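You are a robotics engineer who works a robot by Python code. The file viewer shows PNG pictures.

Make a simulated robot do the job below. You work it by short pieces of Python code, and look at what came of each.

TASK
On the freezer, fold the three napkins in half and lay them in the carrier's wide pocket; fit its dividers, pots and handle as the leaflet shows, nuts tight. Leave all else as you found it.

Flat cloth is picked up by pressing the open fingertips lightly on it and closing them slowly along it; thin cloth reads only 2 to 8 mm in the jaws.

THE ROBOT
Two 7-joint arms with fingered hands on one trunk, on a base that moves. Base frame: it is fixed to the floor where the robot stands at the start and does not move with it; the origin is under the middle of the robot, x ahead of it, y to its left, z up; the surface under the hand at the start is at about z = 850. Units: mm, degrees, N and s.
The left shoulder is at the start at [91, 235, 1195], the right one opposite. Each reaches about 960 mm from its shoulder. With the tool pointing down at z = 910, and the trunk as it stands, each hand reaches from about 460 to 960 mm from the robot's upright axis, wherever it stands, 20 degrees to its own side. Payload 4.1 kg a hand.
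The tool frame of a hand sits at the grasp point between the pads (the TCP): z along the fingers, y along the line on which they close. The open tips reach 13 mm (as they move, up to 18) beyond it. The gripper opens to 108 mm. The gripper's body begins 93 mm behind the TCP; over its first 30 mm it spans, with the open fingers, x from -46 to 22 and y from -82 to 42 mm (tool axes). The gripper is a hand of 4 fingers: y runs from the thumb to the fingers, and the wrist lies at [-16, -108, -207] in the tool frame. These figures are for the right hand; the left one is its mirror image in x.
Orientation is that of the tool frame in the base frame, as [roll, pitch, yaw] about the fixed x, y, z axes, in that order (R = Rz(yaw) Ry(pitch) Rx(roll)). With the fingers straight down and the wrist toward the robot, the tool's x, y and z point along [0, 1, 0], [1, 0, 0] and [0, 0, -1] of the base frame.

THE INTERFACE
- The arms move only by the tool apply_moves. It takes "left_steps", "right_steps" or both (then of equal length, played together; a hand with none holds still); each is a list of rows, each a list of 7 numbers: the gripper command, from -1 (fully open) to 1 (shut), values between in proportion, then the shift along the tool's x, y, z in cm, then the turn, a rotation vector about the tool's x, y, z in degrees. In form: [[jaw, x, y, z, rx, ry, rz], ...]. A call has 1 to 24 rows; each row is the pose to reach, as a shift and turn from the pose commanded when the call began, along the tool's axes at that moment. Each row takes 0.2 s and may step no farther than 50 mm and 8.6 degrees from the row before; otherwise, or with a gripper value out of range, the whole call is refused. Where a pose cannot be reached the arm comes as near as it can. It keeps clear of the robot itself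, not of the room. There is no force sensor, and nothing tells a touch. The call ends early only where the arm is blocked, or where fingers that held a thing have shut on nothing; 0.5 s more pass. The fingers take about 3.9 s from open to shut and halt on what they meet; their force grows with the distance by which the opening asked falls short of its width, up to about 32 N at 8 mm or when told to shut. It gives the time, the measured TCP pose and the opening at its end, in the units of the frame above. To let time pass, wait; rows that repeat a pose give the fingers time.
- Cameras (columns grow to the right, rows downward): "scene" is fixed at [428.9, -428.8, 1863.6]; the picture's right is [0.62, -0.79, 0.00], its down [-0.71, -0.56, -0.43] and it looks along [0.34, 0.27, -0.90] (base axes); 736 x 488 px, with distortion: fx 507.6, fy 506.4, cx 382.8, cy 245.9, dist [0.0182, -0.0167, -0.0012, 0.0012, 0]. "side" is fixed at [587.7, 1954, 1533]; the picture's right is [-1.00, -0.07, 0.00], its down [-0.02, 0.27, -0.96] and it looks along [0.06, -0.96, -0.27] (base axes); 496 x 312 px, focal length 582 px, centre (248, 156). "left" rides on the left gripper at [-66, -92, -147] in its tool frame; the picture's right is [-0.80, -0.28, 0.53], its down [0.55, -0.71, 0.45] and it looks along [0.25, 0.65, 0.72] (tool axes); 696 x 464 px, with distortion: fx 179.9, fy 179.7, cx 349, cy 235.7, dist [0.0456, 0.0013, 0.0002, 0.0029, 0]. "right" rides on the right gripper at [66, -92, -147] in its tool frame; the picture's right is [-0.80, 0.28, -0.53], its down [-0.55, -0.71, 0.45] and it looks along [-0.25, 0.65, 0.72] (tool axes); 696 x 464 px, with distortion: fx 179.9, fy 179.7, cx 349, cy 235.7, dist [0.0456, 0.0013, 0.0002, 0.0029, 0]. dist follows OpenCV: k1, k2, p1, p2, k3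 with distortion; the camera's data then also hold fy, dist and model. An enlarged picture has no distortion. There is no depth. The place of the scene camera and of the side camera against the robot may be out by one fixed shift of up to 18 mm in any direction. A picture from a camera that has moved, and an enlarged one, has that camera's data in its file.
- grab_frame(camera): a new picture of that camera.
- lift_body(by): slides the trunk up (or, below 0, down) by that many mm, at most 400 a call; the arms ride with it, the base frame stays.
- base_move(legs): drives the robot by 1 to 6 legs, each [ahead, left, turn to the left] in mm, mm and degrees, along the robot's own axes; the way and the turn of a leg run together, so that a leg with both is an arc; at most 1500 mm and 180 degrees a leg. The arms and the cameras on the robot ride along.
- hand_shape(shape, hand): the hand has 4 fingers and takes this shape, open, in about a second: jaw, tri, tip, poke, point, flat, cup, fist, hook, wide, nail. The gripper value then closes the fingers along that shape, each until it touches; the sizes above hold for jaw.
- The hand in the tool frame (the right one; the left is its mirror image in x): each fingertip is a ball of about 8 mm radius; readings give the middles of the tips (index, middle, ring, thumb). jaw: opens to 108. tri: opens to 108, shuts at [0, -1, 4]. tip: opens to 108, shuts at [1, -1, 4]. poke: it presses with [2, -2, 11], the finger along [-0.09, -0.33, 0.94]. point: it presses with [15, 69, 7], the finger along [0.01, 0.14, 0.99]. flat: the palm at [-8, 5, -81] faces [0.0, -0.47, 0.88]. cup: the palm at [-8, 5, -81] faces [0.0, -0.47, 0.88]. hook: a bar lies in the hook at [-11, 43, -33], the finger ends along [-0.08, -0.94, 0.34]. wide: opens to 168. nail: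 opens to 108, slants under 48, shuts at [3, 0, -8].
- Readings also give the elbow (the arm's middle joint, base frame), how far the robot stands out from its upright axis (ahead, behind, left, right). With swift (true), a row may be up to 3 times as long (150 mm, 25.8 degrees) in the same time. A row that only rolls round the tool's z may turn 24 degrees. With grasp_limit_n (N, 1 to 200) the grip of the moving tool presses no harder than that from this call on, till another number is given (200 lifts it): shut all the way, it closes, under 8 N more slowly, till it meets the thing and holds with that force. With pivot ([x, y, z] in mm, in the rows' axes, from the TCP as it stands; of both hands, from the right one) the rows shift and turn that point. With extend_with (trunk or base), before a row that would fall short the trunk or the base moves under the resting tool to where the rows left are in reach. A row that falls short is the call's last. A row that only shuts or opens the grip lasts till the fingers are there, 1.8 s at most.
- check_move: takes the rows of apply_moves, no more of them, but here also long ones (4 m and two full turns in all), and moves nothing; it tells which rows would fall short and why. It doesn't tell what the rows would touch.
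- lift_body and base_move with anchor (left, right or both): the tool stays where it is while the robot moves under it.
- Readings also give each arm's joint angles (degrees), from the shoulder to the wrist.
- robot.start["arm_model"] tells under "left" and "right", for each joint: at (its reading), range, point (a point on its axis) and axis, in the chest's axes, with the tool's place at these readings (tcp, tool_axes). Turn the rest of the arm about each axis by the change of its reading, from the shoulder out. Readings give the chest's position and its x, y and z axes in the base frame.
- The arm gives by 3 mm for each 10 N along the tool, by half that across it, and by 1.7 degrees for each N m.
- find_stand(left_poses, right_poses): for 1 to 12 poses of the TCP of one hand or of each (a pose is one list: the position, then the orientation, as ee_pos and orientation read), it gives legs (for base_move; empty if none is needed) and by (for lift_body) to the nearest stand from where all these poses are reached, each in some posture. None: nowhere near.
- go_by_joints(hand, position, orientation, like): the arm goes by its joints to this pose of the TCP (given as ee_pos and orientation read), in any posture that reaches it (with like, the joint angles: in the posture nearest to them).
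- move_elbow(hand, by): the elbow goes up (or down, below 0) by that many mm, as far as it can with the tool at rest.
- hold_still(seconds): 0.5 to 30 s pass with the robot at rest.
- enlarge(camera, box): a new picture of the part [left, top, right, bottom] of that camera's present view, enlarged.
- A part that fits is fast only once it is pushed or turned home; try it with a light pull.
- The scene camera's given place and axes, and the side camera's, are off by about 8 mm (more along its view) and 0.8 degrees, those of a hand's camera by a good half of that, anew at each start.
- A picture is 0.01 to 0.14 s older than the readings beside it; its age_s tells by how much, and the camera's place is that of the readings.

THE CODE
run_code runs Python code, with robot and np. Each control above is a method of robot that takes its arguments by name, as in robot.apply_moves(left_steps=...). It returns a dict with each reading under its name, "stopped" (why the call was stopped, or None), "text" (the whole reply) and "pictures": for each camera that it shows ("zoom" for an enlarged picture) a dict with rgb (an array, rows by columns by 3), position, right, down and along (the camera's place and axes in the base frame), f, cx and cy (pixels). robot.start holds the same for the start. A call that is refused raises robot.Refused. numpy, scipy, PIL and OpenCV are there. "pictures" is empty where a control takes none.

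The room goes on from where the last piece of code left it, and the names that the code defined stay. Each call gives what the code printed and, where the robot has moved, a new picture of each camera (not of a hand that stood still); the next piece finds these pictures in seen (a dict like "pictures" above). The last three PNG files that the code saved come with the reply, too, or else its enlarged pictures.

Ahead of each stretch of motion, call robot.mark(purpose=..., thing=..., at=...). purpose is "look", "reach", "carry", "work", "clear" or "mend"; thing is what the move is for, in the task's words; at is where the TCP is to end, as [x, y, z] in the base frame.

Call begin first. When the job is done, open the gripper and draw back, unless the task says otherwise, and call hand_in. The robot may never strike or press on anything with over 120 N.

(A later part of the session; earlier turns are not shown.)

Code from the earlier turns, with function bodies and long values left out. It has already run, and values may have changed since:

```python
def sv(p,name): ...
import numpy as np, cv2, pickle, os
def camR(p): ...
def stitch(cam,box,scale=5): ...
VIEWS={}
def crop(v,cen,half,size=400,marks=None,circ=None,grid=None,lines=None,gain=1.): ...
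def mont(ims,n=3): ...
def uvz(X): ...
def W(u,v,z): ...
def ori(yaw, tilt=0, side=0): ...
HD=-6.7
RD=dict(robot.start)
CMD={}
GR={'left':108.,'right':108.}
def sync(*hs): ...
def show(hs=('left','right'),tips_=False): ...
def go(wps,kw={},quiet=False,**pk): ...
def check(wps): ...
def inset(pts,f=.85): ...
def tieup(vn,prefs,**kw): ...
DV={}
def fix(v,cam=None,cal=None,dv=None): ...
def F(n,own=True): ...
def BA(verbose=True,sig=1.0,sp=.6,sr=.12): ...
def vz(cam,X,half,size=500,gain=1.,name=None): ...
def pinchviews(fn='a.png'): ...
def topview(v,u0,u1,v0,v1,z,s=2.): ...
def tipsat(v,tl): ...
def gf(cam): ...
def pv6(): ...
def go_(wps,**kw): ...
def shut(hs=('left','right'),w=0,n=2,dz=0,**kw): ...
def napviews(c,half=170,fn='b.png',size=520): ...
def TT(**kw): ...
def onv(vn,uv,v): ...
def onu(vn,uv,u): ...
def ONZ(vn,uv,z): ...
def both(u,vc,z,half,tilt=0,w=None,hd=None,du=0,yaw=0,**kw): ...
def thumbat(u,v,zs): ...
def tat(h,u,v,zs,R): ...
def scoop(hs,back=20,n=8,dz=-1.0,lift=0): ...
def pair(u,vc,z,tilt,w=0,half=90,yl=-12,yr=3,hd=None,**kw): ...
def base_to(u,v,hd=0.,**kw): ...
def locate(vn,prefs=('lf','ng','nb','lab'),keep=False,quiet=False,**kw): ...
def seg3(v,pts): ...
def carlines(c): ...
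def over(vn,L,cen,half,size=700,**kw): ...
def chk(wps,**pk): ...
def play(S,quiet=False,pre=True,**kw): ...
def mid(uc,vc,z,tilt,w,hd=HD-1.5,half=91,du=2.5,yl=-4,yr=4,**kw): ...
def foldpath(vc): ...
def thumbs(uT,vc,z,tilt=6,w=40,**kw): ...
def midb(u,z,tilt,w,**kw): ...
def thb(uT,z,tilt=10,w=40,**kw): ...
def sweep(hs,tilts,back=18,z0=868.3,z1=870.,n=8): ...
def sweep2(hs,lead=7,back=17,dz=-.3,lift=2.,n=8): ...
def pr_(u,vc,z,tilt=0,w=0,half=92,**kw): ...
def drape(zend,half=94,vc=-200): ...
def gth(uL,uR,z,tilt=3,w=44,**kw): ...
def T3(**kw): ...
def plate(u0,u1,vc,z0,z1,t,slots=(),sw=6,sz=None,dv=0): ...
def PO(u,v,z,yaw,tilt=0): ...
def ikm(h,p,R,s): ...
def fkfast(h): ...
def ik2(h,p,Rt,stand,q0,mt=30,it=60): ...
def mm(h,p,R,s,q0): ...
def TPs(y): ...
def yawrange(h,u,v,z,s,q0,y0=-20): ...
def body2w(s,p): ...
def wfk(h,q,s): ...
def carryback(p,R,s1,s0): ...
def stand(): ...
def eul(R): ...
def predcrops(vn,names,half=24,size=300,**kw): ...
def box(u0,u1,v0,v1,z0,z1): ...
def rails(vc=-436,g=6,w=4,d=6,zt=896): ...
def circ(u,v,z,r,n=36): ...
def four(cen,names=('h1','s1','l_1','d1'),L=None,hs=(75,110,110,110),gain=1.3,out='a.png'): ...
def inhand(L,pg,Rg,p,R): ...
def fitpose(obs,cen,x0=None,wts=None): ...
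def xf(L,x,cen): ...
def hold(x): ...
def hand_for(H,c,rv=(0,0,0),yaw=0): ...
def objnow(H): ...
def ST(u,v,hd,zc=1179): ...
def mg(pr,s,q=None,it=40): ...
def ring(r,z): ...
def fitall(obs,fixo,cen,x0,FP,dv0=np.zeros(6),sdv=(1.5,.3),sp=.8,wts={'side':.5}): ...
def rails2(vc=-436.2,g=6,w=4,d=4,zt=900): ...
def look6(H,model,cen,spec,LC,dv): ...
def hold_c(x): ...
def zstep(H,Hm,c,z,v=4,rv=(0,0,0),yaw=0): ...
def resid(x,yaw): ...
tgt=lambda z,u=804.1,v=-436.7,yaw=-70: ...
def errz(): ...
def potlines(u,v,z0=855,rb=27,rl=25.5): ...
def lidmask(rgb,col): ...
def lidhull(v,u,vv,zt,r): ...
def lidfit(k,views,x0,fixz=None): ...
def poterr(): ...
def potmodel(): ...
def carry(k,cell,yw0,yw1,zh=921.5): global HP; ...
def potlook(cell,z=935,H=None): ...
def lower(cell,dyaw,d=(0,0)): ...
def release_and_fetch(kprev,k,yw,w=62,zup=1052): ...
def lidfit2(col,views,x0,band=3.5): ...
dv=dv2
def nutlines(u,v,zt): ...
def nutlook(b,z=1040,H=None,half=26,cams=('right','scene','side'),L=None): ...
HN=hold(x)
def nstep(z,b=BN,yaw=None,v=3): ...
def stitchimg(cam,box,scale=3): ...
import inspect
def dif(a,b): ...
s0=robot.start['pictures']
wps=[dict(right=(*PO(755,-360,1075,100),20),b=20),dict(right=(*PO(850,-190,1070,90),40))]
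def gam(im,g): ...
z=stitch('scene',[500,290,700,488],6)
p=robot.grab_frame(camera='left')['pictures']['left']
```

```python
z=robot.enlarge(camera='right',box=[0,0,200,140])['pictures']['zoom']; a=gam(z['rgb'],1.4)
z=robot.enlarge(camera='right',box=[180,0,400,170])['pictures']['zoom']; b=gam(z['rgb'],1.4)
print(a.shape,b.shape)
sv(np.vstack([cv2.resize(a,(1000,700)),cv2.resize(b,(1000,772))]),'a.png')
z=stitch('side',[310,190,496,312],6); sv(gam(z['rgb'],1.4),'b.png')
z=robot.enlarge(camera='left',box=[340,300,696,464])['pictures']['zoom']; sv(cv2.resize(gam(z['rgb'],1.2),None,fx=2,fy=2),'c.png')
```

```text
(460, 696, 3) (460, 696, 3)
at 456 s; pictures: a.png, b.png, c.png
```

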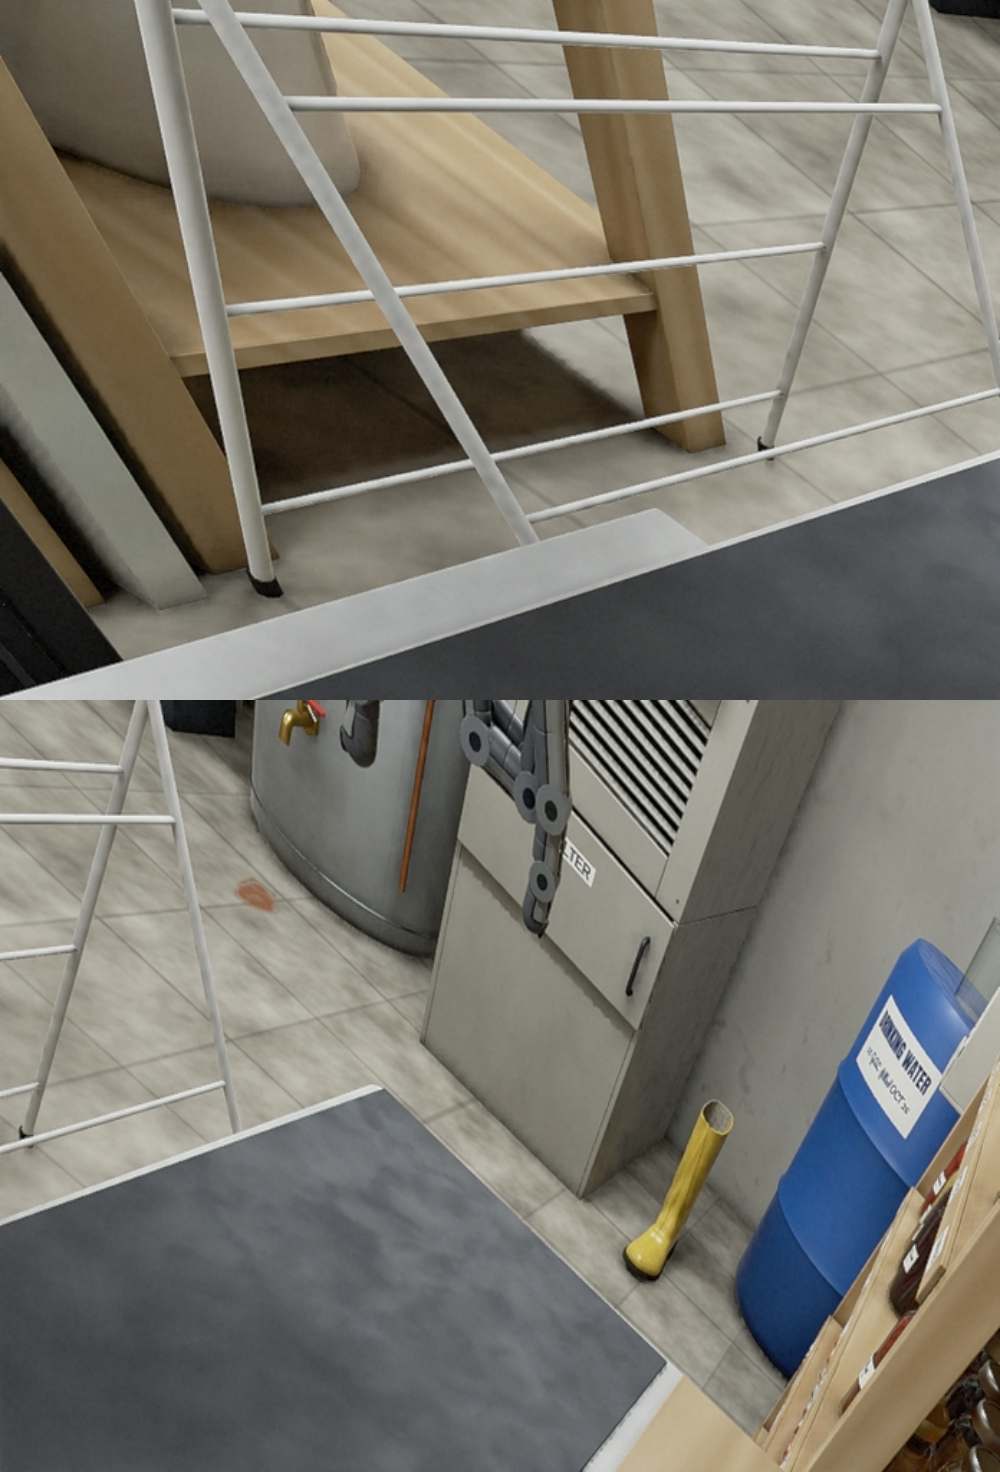

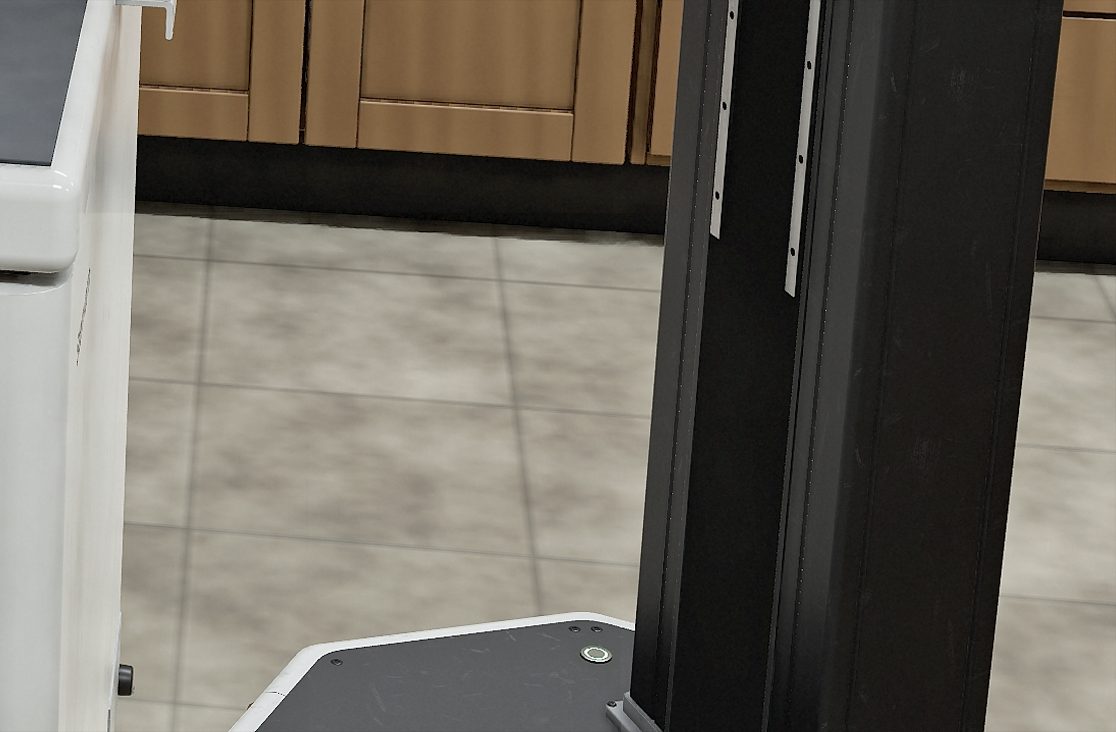

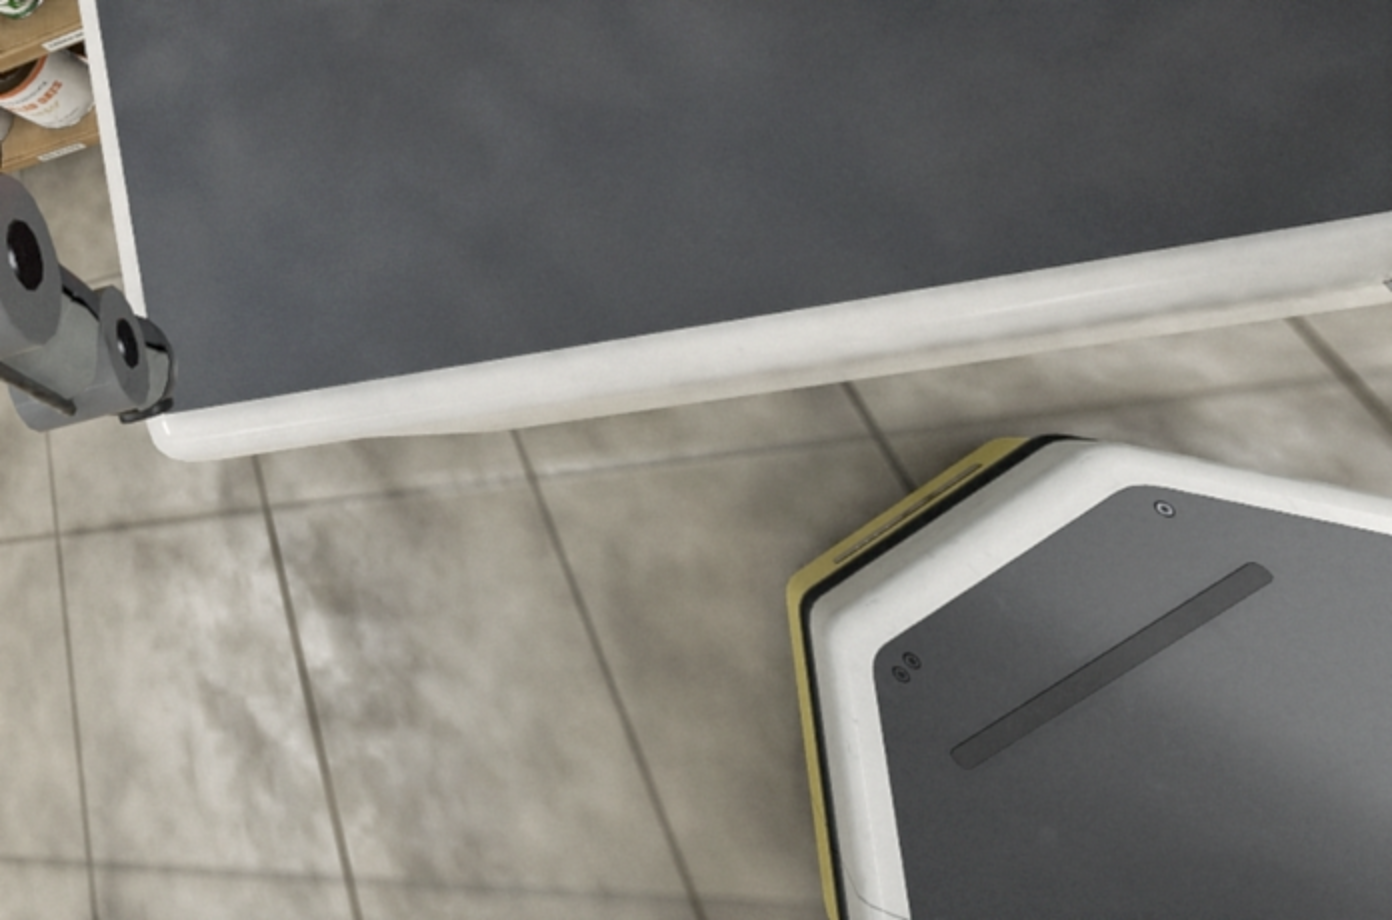

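```python
zz=robot.enlarge(camera='side',box=[331,296,372,312])['pictures']['zoom']
print(zz['rgb'].shape, zz['f'],zz['cx'],zz['cy'])
sv(cv2.resize(gam(zz['rgb'],1.2),None,fx=2.5,fy=2.5,interpolation=cv2.INTER_CUBIC),'a.png')
b=robot.grab_frame(camera='side')['pictures']['side']; f=fix(b,'side')
d=camR(f).T@np.array([(351.5-f['cx'])/f['f'],(307.7-f['cy'])/f['f'],1]); 
for zt in (15,28):
    X=f['position']+d*(zt-f['position'][2])/d[2]; print(X,uvz(X))
print(RD['stands out'],RD['trunk travel left (down, up)'],RD['chest position'],RD['robot x, y, heading'])
```

```text
(312, 496, 3) 7043.2 -1004.1 -1575.2
[ 258.6 -597.8   15. ] [ 326.6 -563.5   15. ]
[ 261.3 -575.7   28. ] [ 326.7 -541.3   28. ]
[710.0, 290.0, 580.0, 640.0] [-680.0, 260.0] [87.9, -62.4, 1172.2] [80.8, -57.9, 16.2]
at 456 s; pictures: a.png
```

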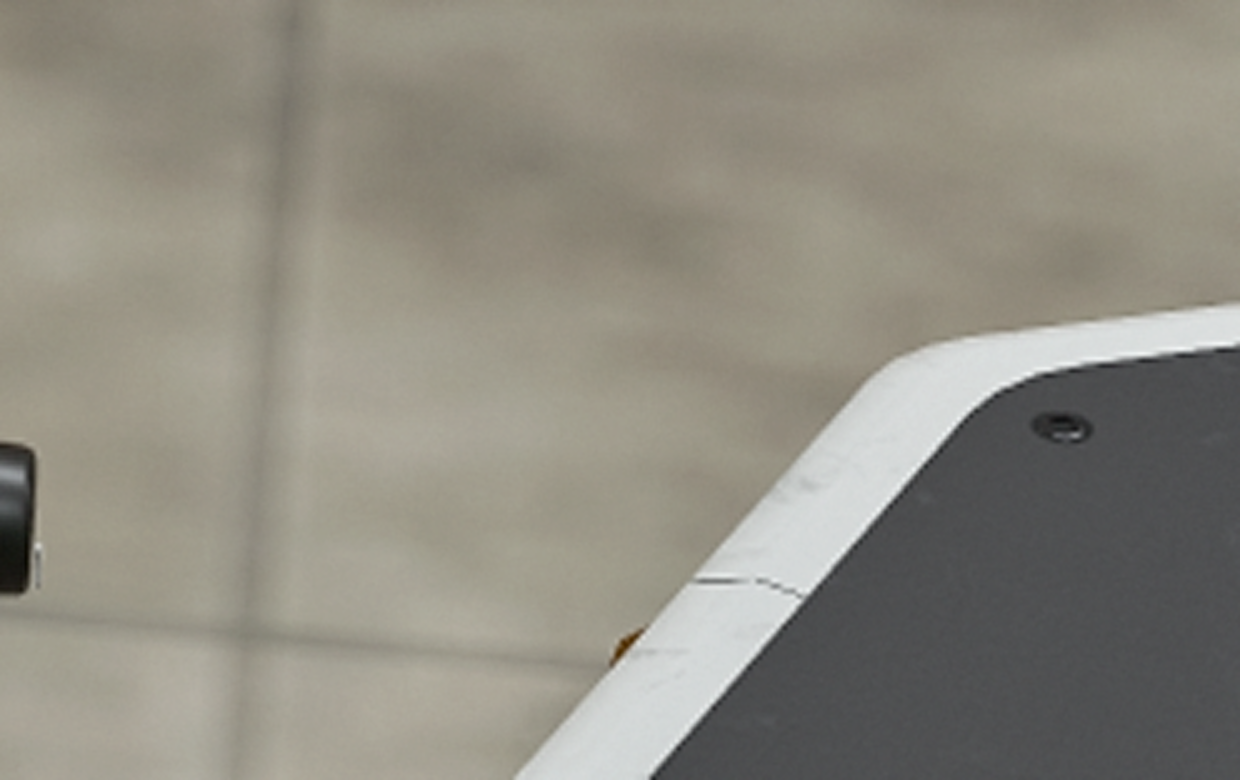

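```python
st=s0['side']['rgb']; a=cv2.resize(st[292:312,331:372],None,fx=14,fy=14,interpolation=cv2.INTER_CUBIC); b_=cv2.resize(b['rgb'][292:312,331:372],None,fx=14,fy=14,interpolation=cv2.INTER_CUBIC)
sv(np.hstack([a,b_]),'b.png')
sv(mont([VIEWS['y%d'%i]['rgb'] if VIEWS['y%d'%i]['rgb'].shape[0]==600 else cv2.resize(VIEWS['y%d'%i]['rgb'],(600,600)) for i in range(3)],3),'a.png')
ims=[vz('scene',W(921.8,-360.6,1020),20,size=600,gain=1.3)['rgb'],vz('side',W(921.8,-360.6,1020),20,size=600,gain=1.3)['rgb'],vz('left',W(846.9,220,863),22,size=600,gain=1.3)['rgb']]
sv(mont(ims,3),'c.png')
print(HN, dv)
```

```text
(array([ 1.3,  1.6, 16.3]), array([[-0.1,  1. ,  0. ],
       [ 1. ,  0.1, -0. ],
       [-0. ,  0. , -1. ]])) [ 0.5  0.3  0.4  0.2 -0.3 -0.2]
at 456 s; pictures: b.png, a.png, c.png
```

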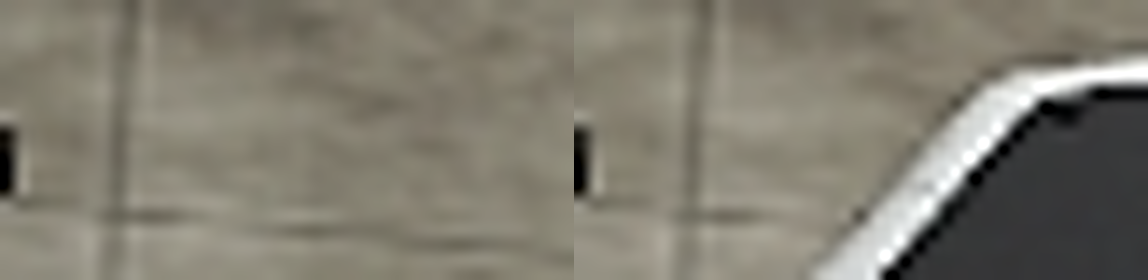

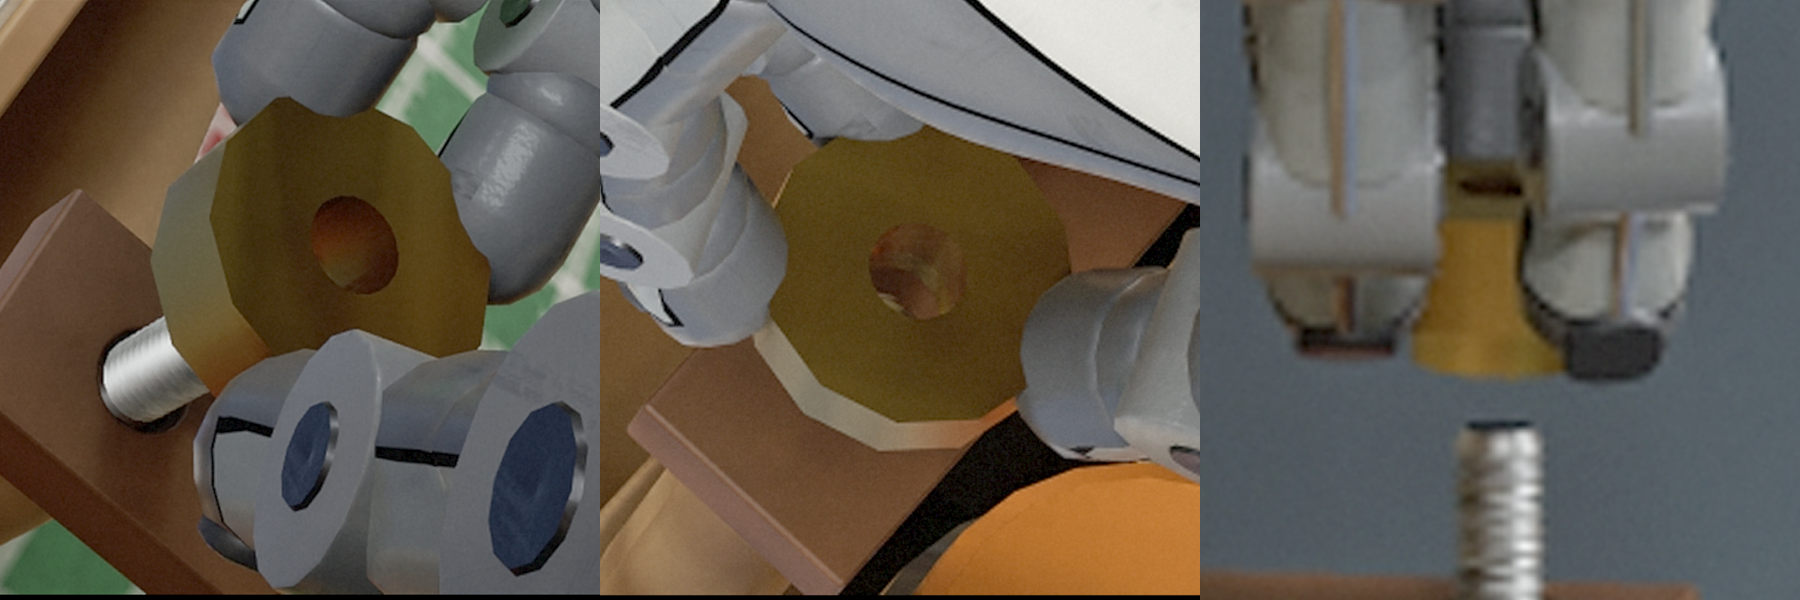

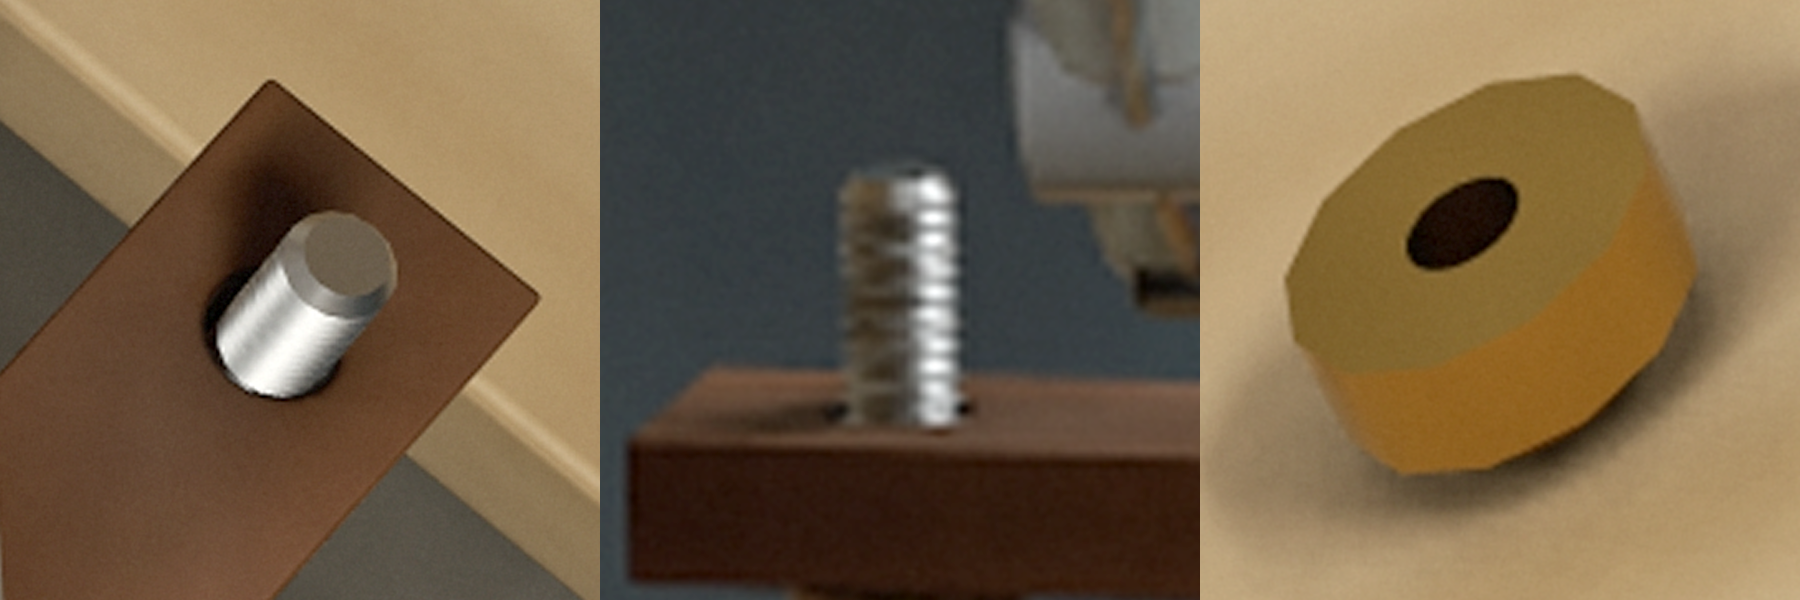

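```python
NF=np.array([255.,-590.,0.])
for yaw in (30,45,60,75,90):
    wps=[dict(right=(*PO(848,150,990,yaw),37)),dict(right=(*PO(846.9,220,905,yaw),37)),dict(right=(*PO(846.9,220,871.5,yaw),37))]
    print(yaw,chk(wps))
```

```text
30 True
45 True
60 True
75 True
90 True
at 456 s; pictures: scene, side
```

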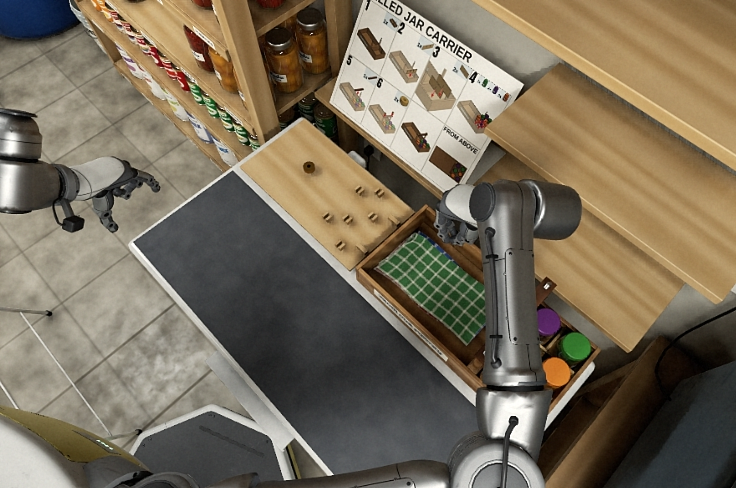

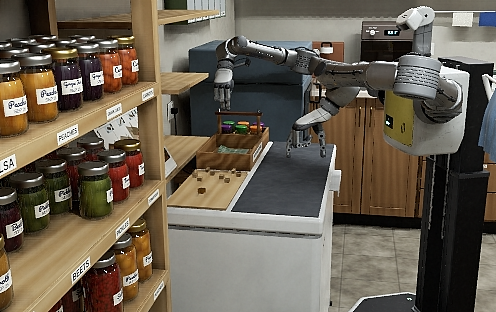

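```python
qn=np.array(RD['right_joint angles'],float)
for yaw in (45,60,75,90): print(yaw,mg(PO(846.9,220,872,yaw),stand(),qn,it=80))
YP=80
def tcp_for(u,v,z,yaw,off=(0.3,1.0)):
    R=ori(HD+yaw); return W(u,v,z)-R@np.array([off[0],off[1],0]),R
robot.mark(purpose='reach',thing='nut',at=list(map(float,W(846.9,220,872))))
go([dict(right=(*tcp_for(847,190,970,YP),38),b=60),dict(right=(*tcp_for(846.9,220,893,YP),38),v=32)])
def nutview(u,v,zt,cams=('right','scene','left','side'),half=34,zc=None,extra=[]):
    L=nutlines(u,v,zt)+extra; ims=[]
    for i,cam in enumerate(cams):
        n='y%d'%i; vz(cam,W(u,v,zt if zc is None else zc),half,size=600,name=n,gain=1.4); DV[n]=dv if cam=='right' else None; vv=F(n)
        ims.append(crop(vv,(300,300),300,600,lines=[seg3(vv,l) for l in L],grid=100))
    sv(mont(ims,2 if len(ims)==4 else len(ims)),'a.png')
nutview(846.9,220,870.3)
```

```text
45 54
60 55
75 53
90 49
t 460.5 rows 14
right uvz [847.4 219.2 892.1] err [ 0.4  0.2 -0.9] rot [-0.  -0.1  0.3] w 36.9 q [74, 30, -64, 65, 85, -53, -13] [[8.7, 26.1, 3.7], [-8.7, 27.4, 4.1], [-27.4, -7.3, -59.9], [-1.1, -26.8, 2.7]]
at 461 s; pictures: scene, right, side, a.png
```

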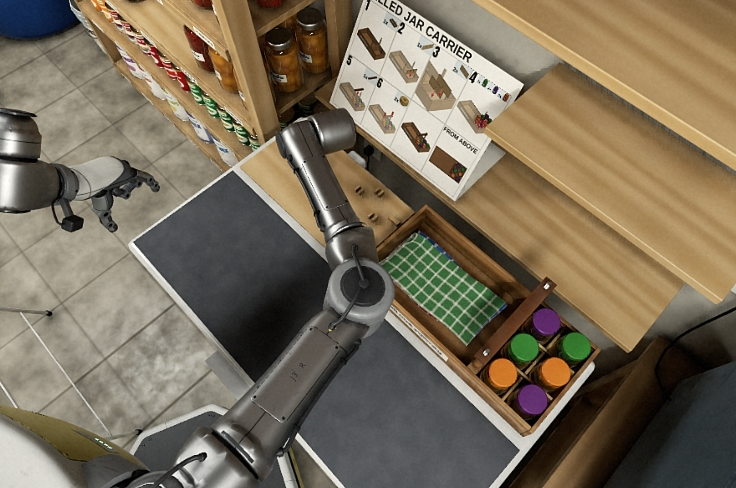

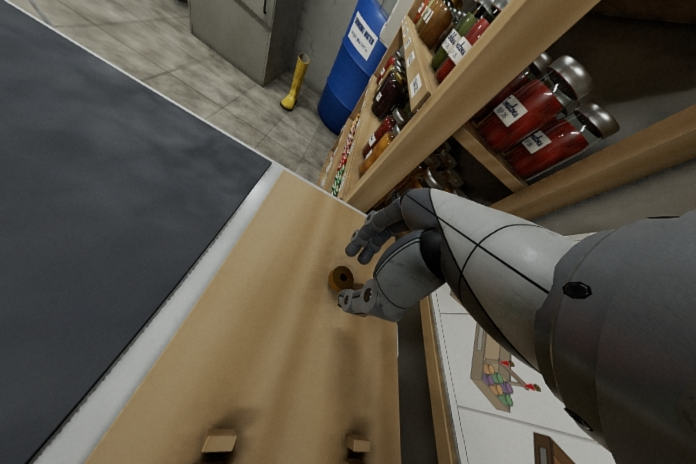

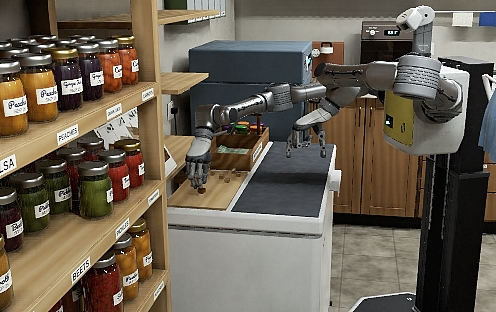

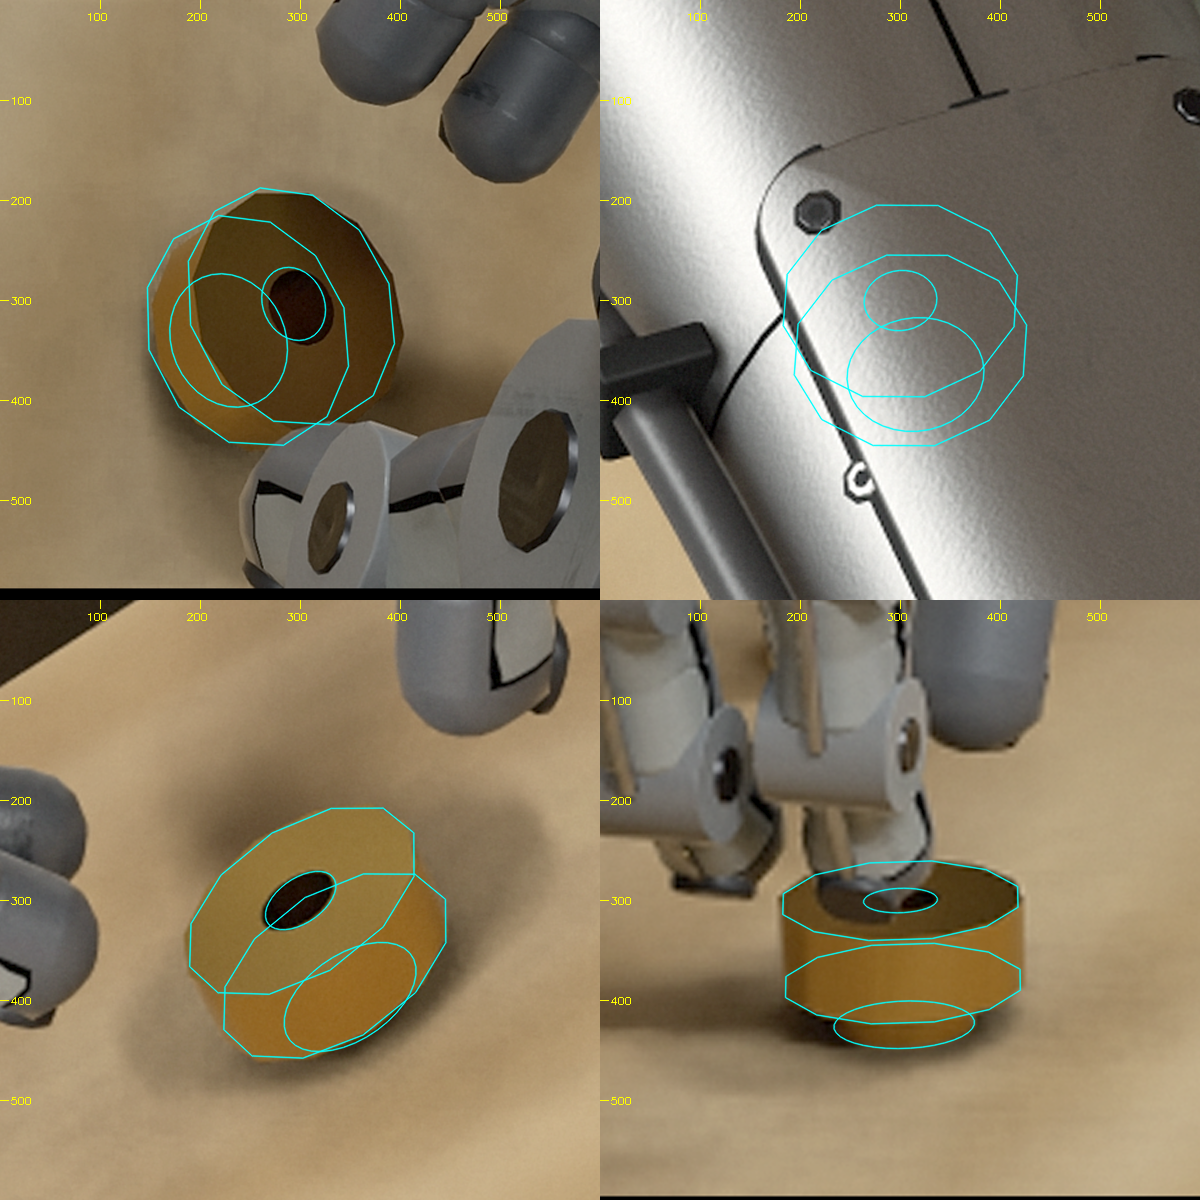

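```python
n2=ONZ('y0',(301,306),870.3); print(n2)
uu,vv_=n2[0]-0.4,n2[1]-0.2
go([dict(right=(*tcp_for(uu,vv_,870.4,YP),38),v=12)])
r=shut(('right',),n=2,grasp_limit_n=8)
print(r['text'] if r else None)
nutview(846.9,220,870.3,cams=('right','left','side'))
```

```text
[847.9 220.  870.3]
t 461.7 rows 3
right uvz [847.3 218.8 870.2] err [-0.4  0.1 -0.2] rot [-0.  -0.1  0.3] w 37.2 q [72, 29, -64, 64, 85, -52, -14] [[8.7, 26.1, 3.7], [-8.7, 27.4, 4.1], [-27.4, -7.3, -59.9], [-1.1, -26.8, 2.7]]
t 463.6 rows 2
right uvz [847.2 218.7 870.3] err [-0.5 -0.  -0.1] rot [-0.1  0.   0.3] w 20.1 q [72, 29, -64, 64, 85, -52, -14] [[8.9, 16.8, 4.2], [-9.9, 16.8, 3.2], [-27.3, -6.9, -68.6], [-1.4, -18.7, 3.4]]
t: 463.6
left_ee_pos: [523.8, 226.0, 1030.2]
left_orientation: [-180.0, 0.1, 96.0]
left_width: 90.4
left_shape: tip
left_fingertips: [[-0.2, 52.1, 4.2], [9.3, -4.1, -51.4], [27.1, -7.3, -59.5], [5.4, -53.7, 3.6]]
left_joint angles: [95.0, 72.6, -79.5, 129.4, -110.0, 69.4, -105.7]
left_elbow: [263.0, 518.0, 1310.1]
right_ee_pos: [866.9, 118.4, 870.3]
right_orientation: [-179.9, 0.0, 163.6]
right_width: 20.1
right_shape: tri
right_fingertips: [[8.9, 16.8, 4.2], [-9.9, 16.8, 3.2], [-27.3, -6.9, -68.6], [-1.4, -18.7, 3.4]]
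right_joint angles: [72.3, 29.3, -64.2, 63.9, 84.8, -52.2, -14.3]
right_elbow: [610.0, -240.0, 1106.0]
right joints allow a turn about the tool's z of: [120.0, -20.0]
trunk travel left (down, up): [-680.0, 260.0]
robot x, y, heading: [80.8, -57.8, 16.2]
stands out: [860.0, 290.0, 580.0, 390.0]
chest position: [88.3, -60.2, 1173.6]
chest axes: [[0.9611, 0.2761, -0.0044], [-0.2761, 0.9611, -0.0007], [0.0041, 0.0019, 1.0]]
at 464 s; pictures: scene, right, side, a.png
```

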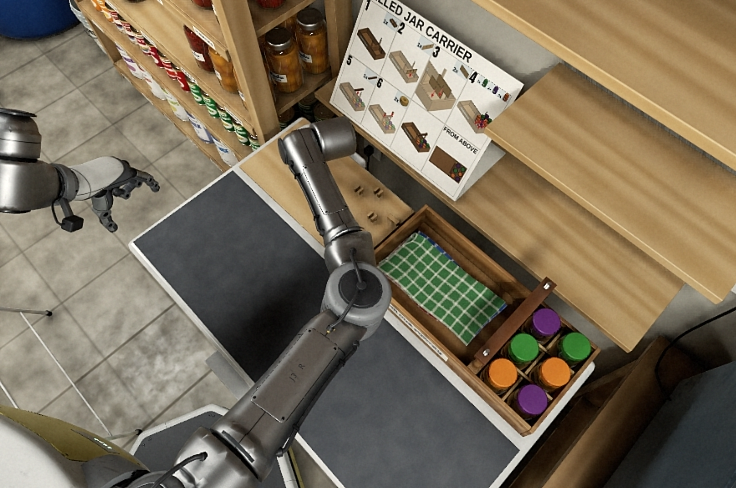

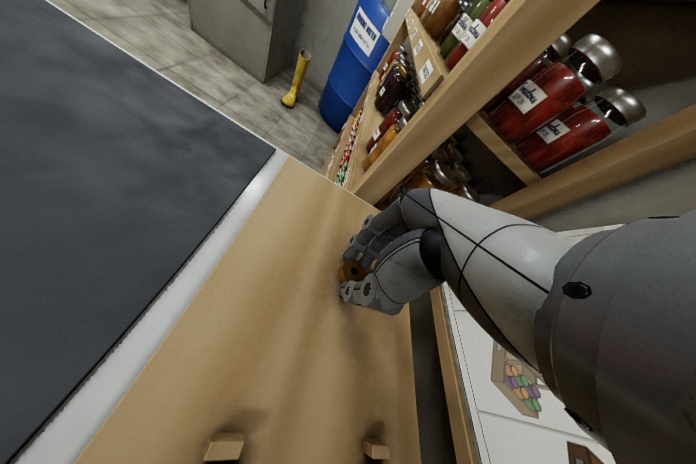

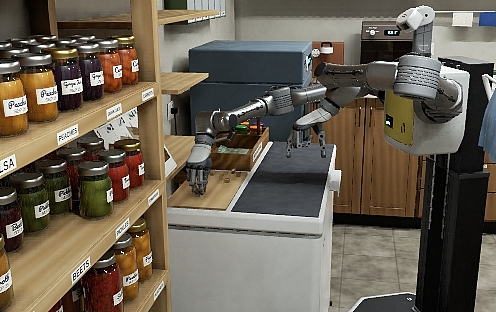

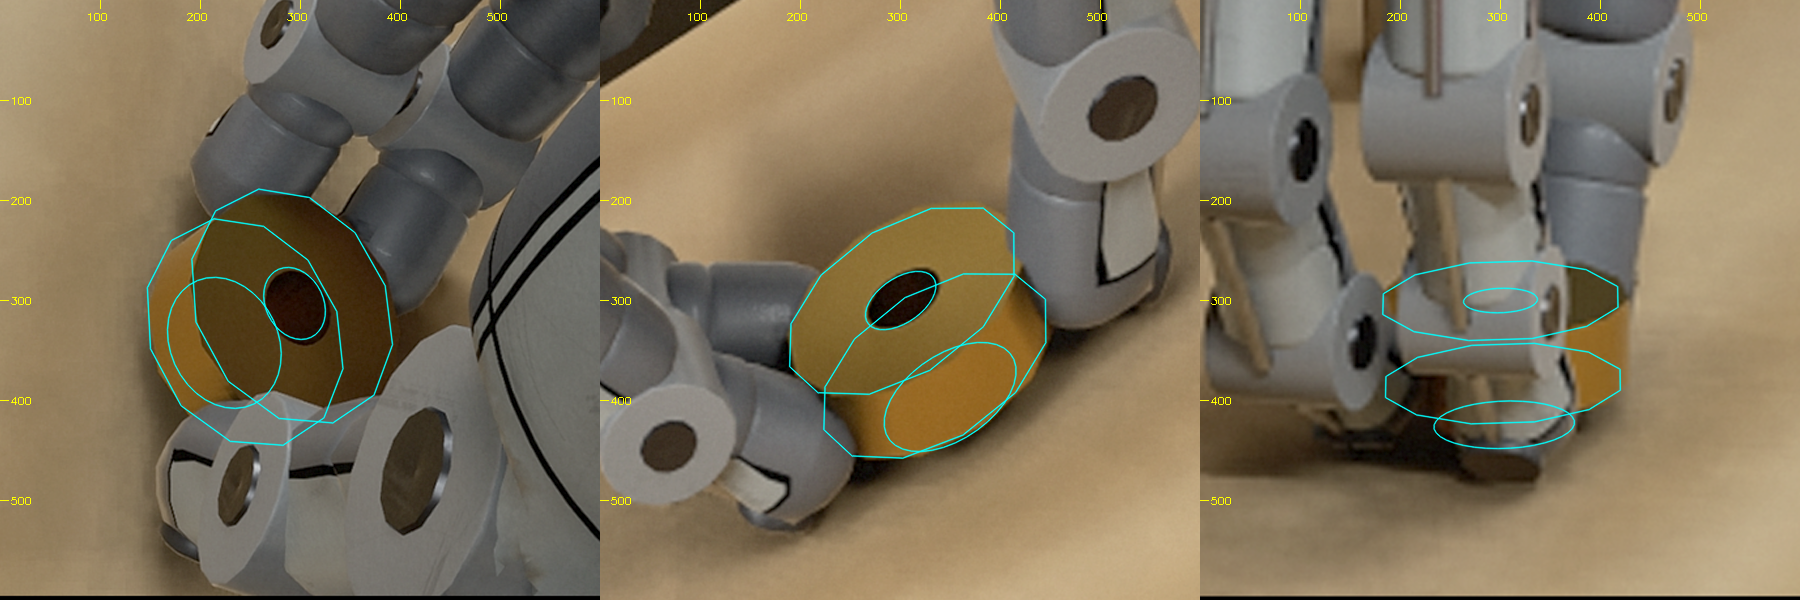

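```python
n2=ONZ('y0',(299,307),870.3); print(n2)
HN=hold([n2[0],n2[1],855.3,0,0,0]); print(HN[0])
BN=np.array([751.6,-360.5,1028.6]); BF=np.array([921.8,-360.6,1028.4])
for y in (100,110,120,130): print(y,mg(PO(BN[0],BN[1],1045,y),stand(),np.array([46,102,-43,93,139,-80,-73.]),it=80))
OY=30
pf,Rf=hand_for(HN,(BN[0],BN[1],1032),yaw=OY)
robot.mark(purpose='carry',thing='nut',at=list(map(float,pf)))
p0,R0_=CMD['right']
go([dict(right=(p0+[0,0,25],R0_,0),v=14,b=12),dict(right=(*hand_for(HN,(820,60,1000),yaw=8),0),b=80),dict(right=(*hand_for(HN,(BN[0]+3,BN[1]+15,1056),yaw=OY),0),b=20),dict(right=(pf,Rf,0),v=12)])
nutlook(BN)
```

```text
[847.6 219.7 870.3]
[-0.2  1.1 15. ]
100 25
110 26
120 20
130 18
t 469.0 rows 21
right uvz [ 751.7 -361.5 1047.2] err [-0.   0.1  0.2] rot [-0.3  0.1  0. ] w 19.4 q [47, 99, -40, 90, 137, -89, -79] [[8.9, 16.8, 4.2], [-8.0, 17.2, 3.6], [-26.5, -4.5, -70.7], [-1.4, -18.7, 3.4]]
expected [ 751.5 -360.5 1032.2   -0.2    0.2   30. ]
at 469 s; pictures: scene, right, side, a.png
```

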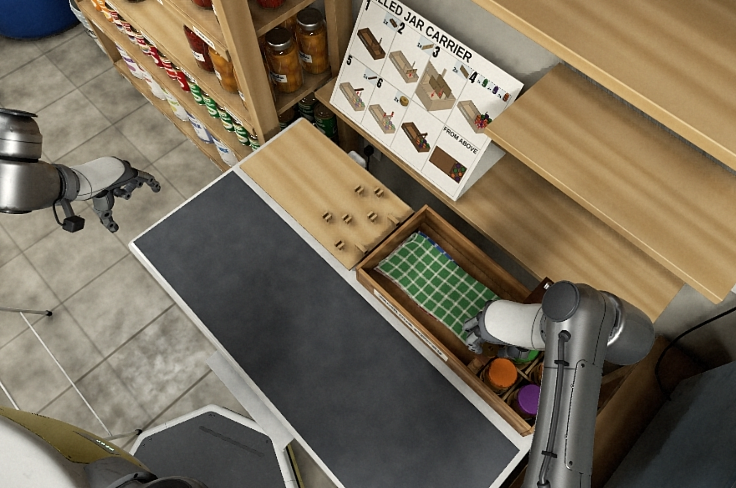

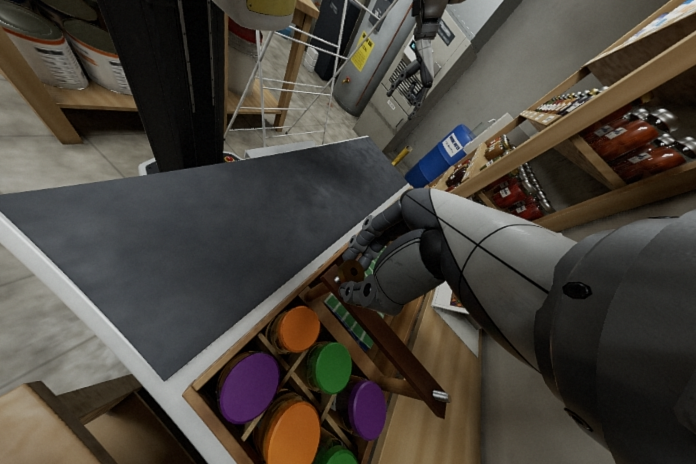

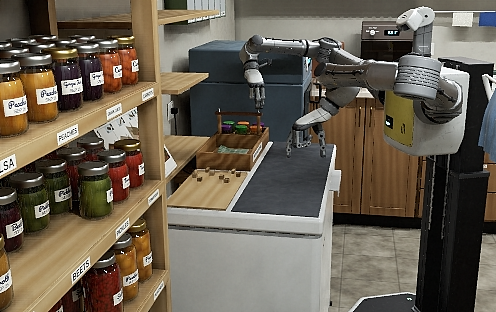

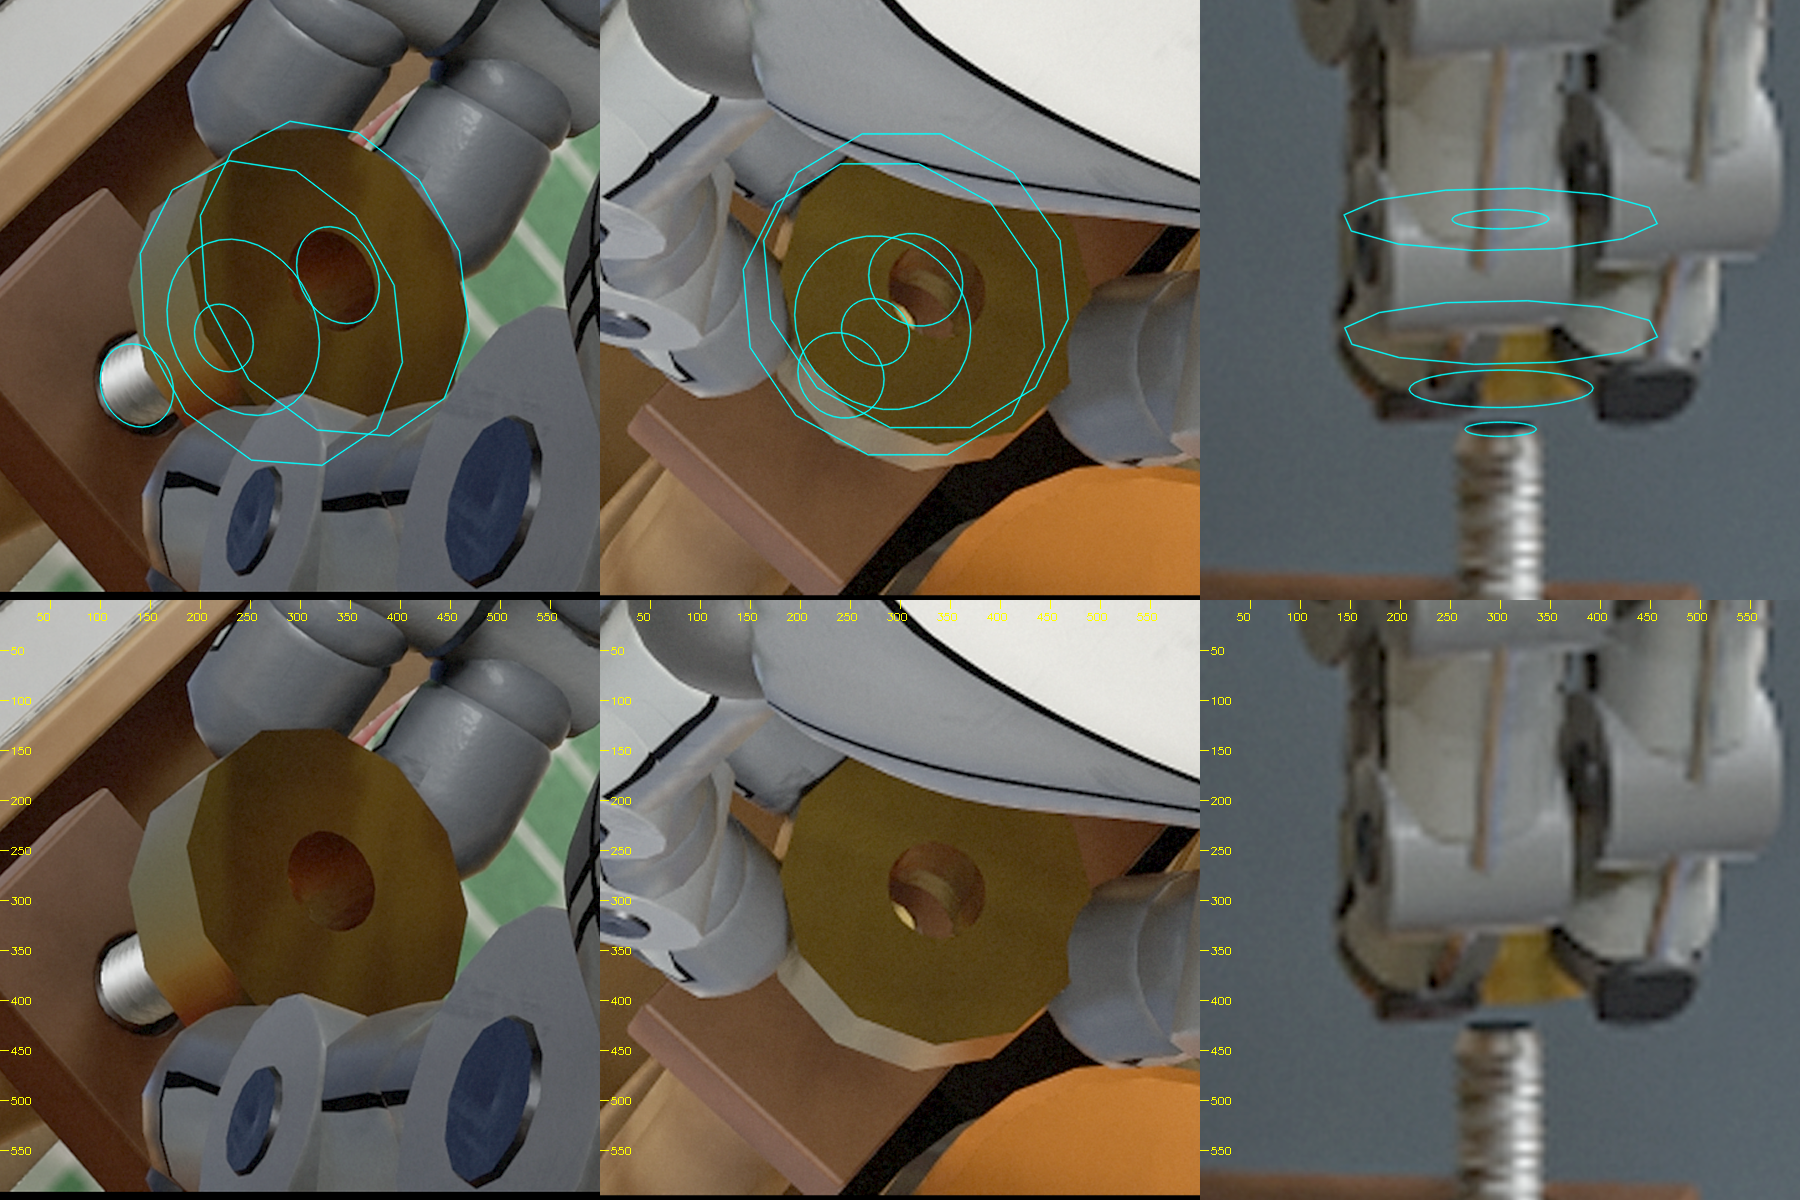

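```python
for i,cam in enumerate(('right','scene')):
    n='k%d'%i; vz(cam,W(BN[0],BN[1],1042),21,size=900,name=n,gain=1.9); DV[n]=dv if cam=='right' else None
sv(mont([crop(F('k%d'%i),(450,450),450,900,grid=50) for i in range(2)],2),'a.png')
vz('side',W(BN[0],BN[1],1032),20,size=900,name='k2',gain=1.5); vz('left',W(BN[0],BN[1],1032),30,size=900,name='k3',gain=1.5)
sv(mont([crop(F('k%d'%i),(450,450),450,900,grid=50) for i in (2,3)],2),'b.png')
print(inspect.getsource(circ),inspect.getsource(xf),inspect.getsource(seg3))
```

```text
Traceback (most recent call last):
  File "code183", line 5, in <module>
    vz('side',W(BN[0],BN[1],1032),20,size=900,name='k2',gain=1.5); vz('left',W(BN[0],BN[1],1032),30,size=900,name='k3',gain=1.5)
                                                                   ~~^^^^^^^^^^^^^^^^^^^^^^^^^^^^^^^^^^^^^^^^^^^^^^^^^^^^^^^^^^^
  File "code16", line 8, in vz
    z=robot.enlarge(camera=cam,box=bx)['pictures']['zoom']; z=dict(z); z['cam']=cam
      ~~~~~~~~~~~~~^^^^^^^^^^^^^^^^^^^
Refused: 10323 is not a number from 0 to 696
at 469 s; pictures: a.png
```

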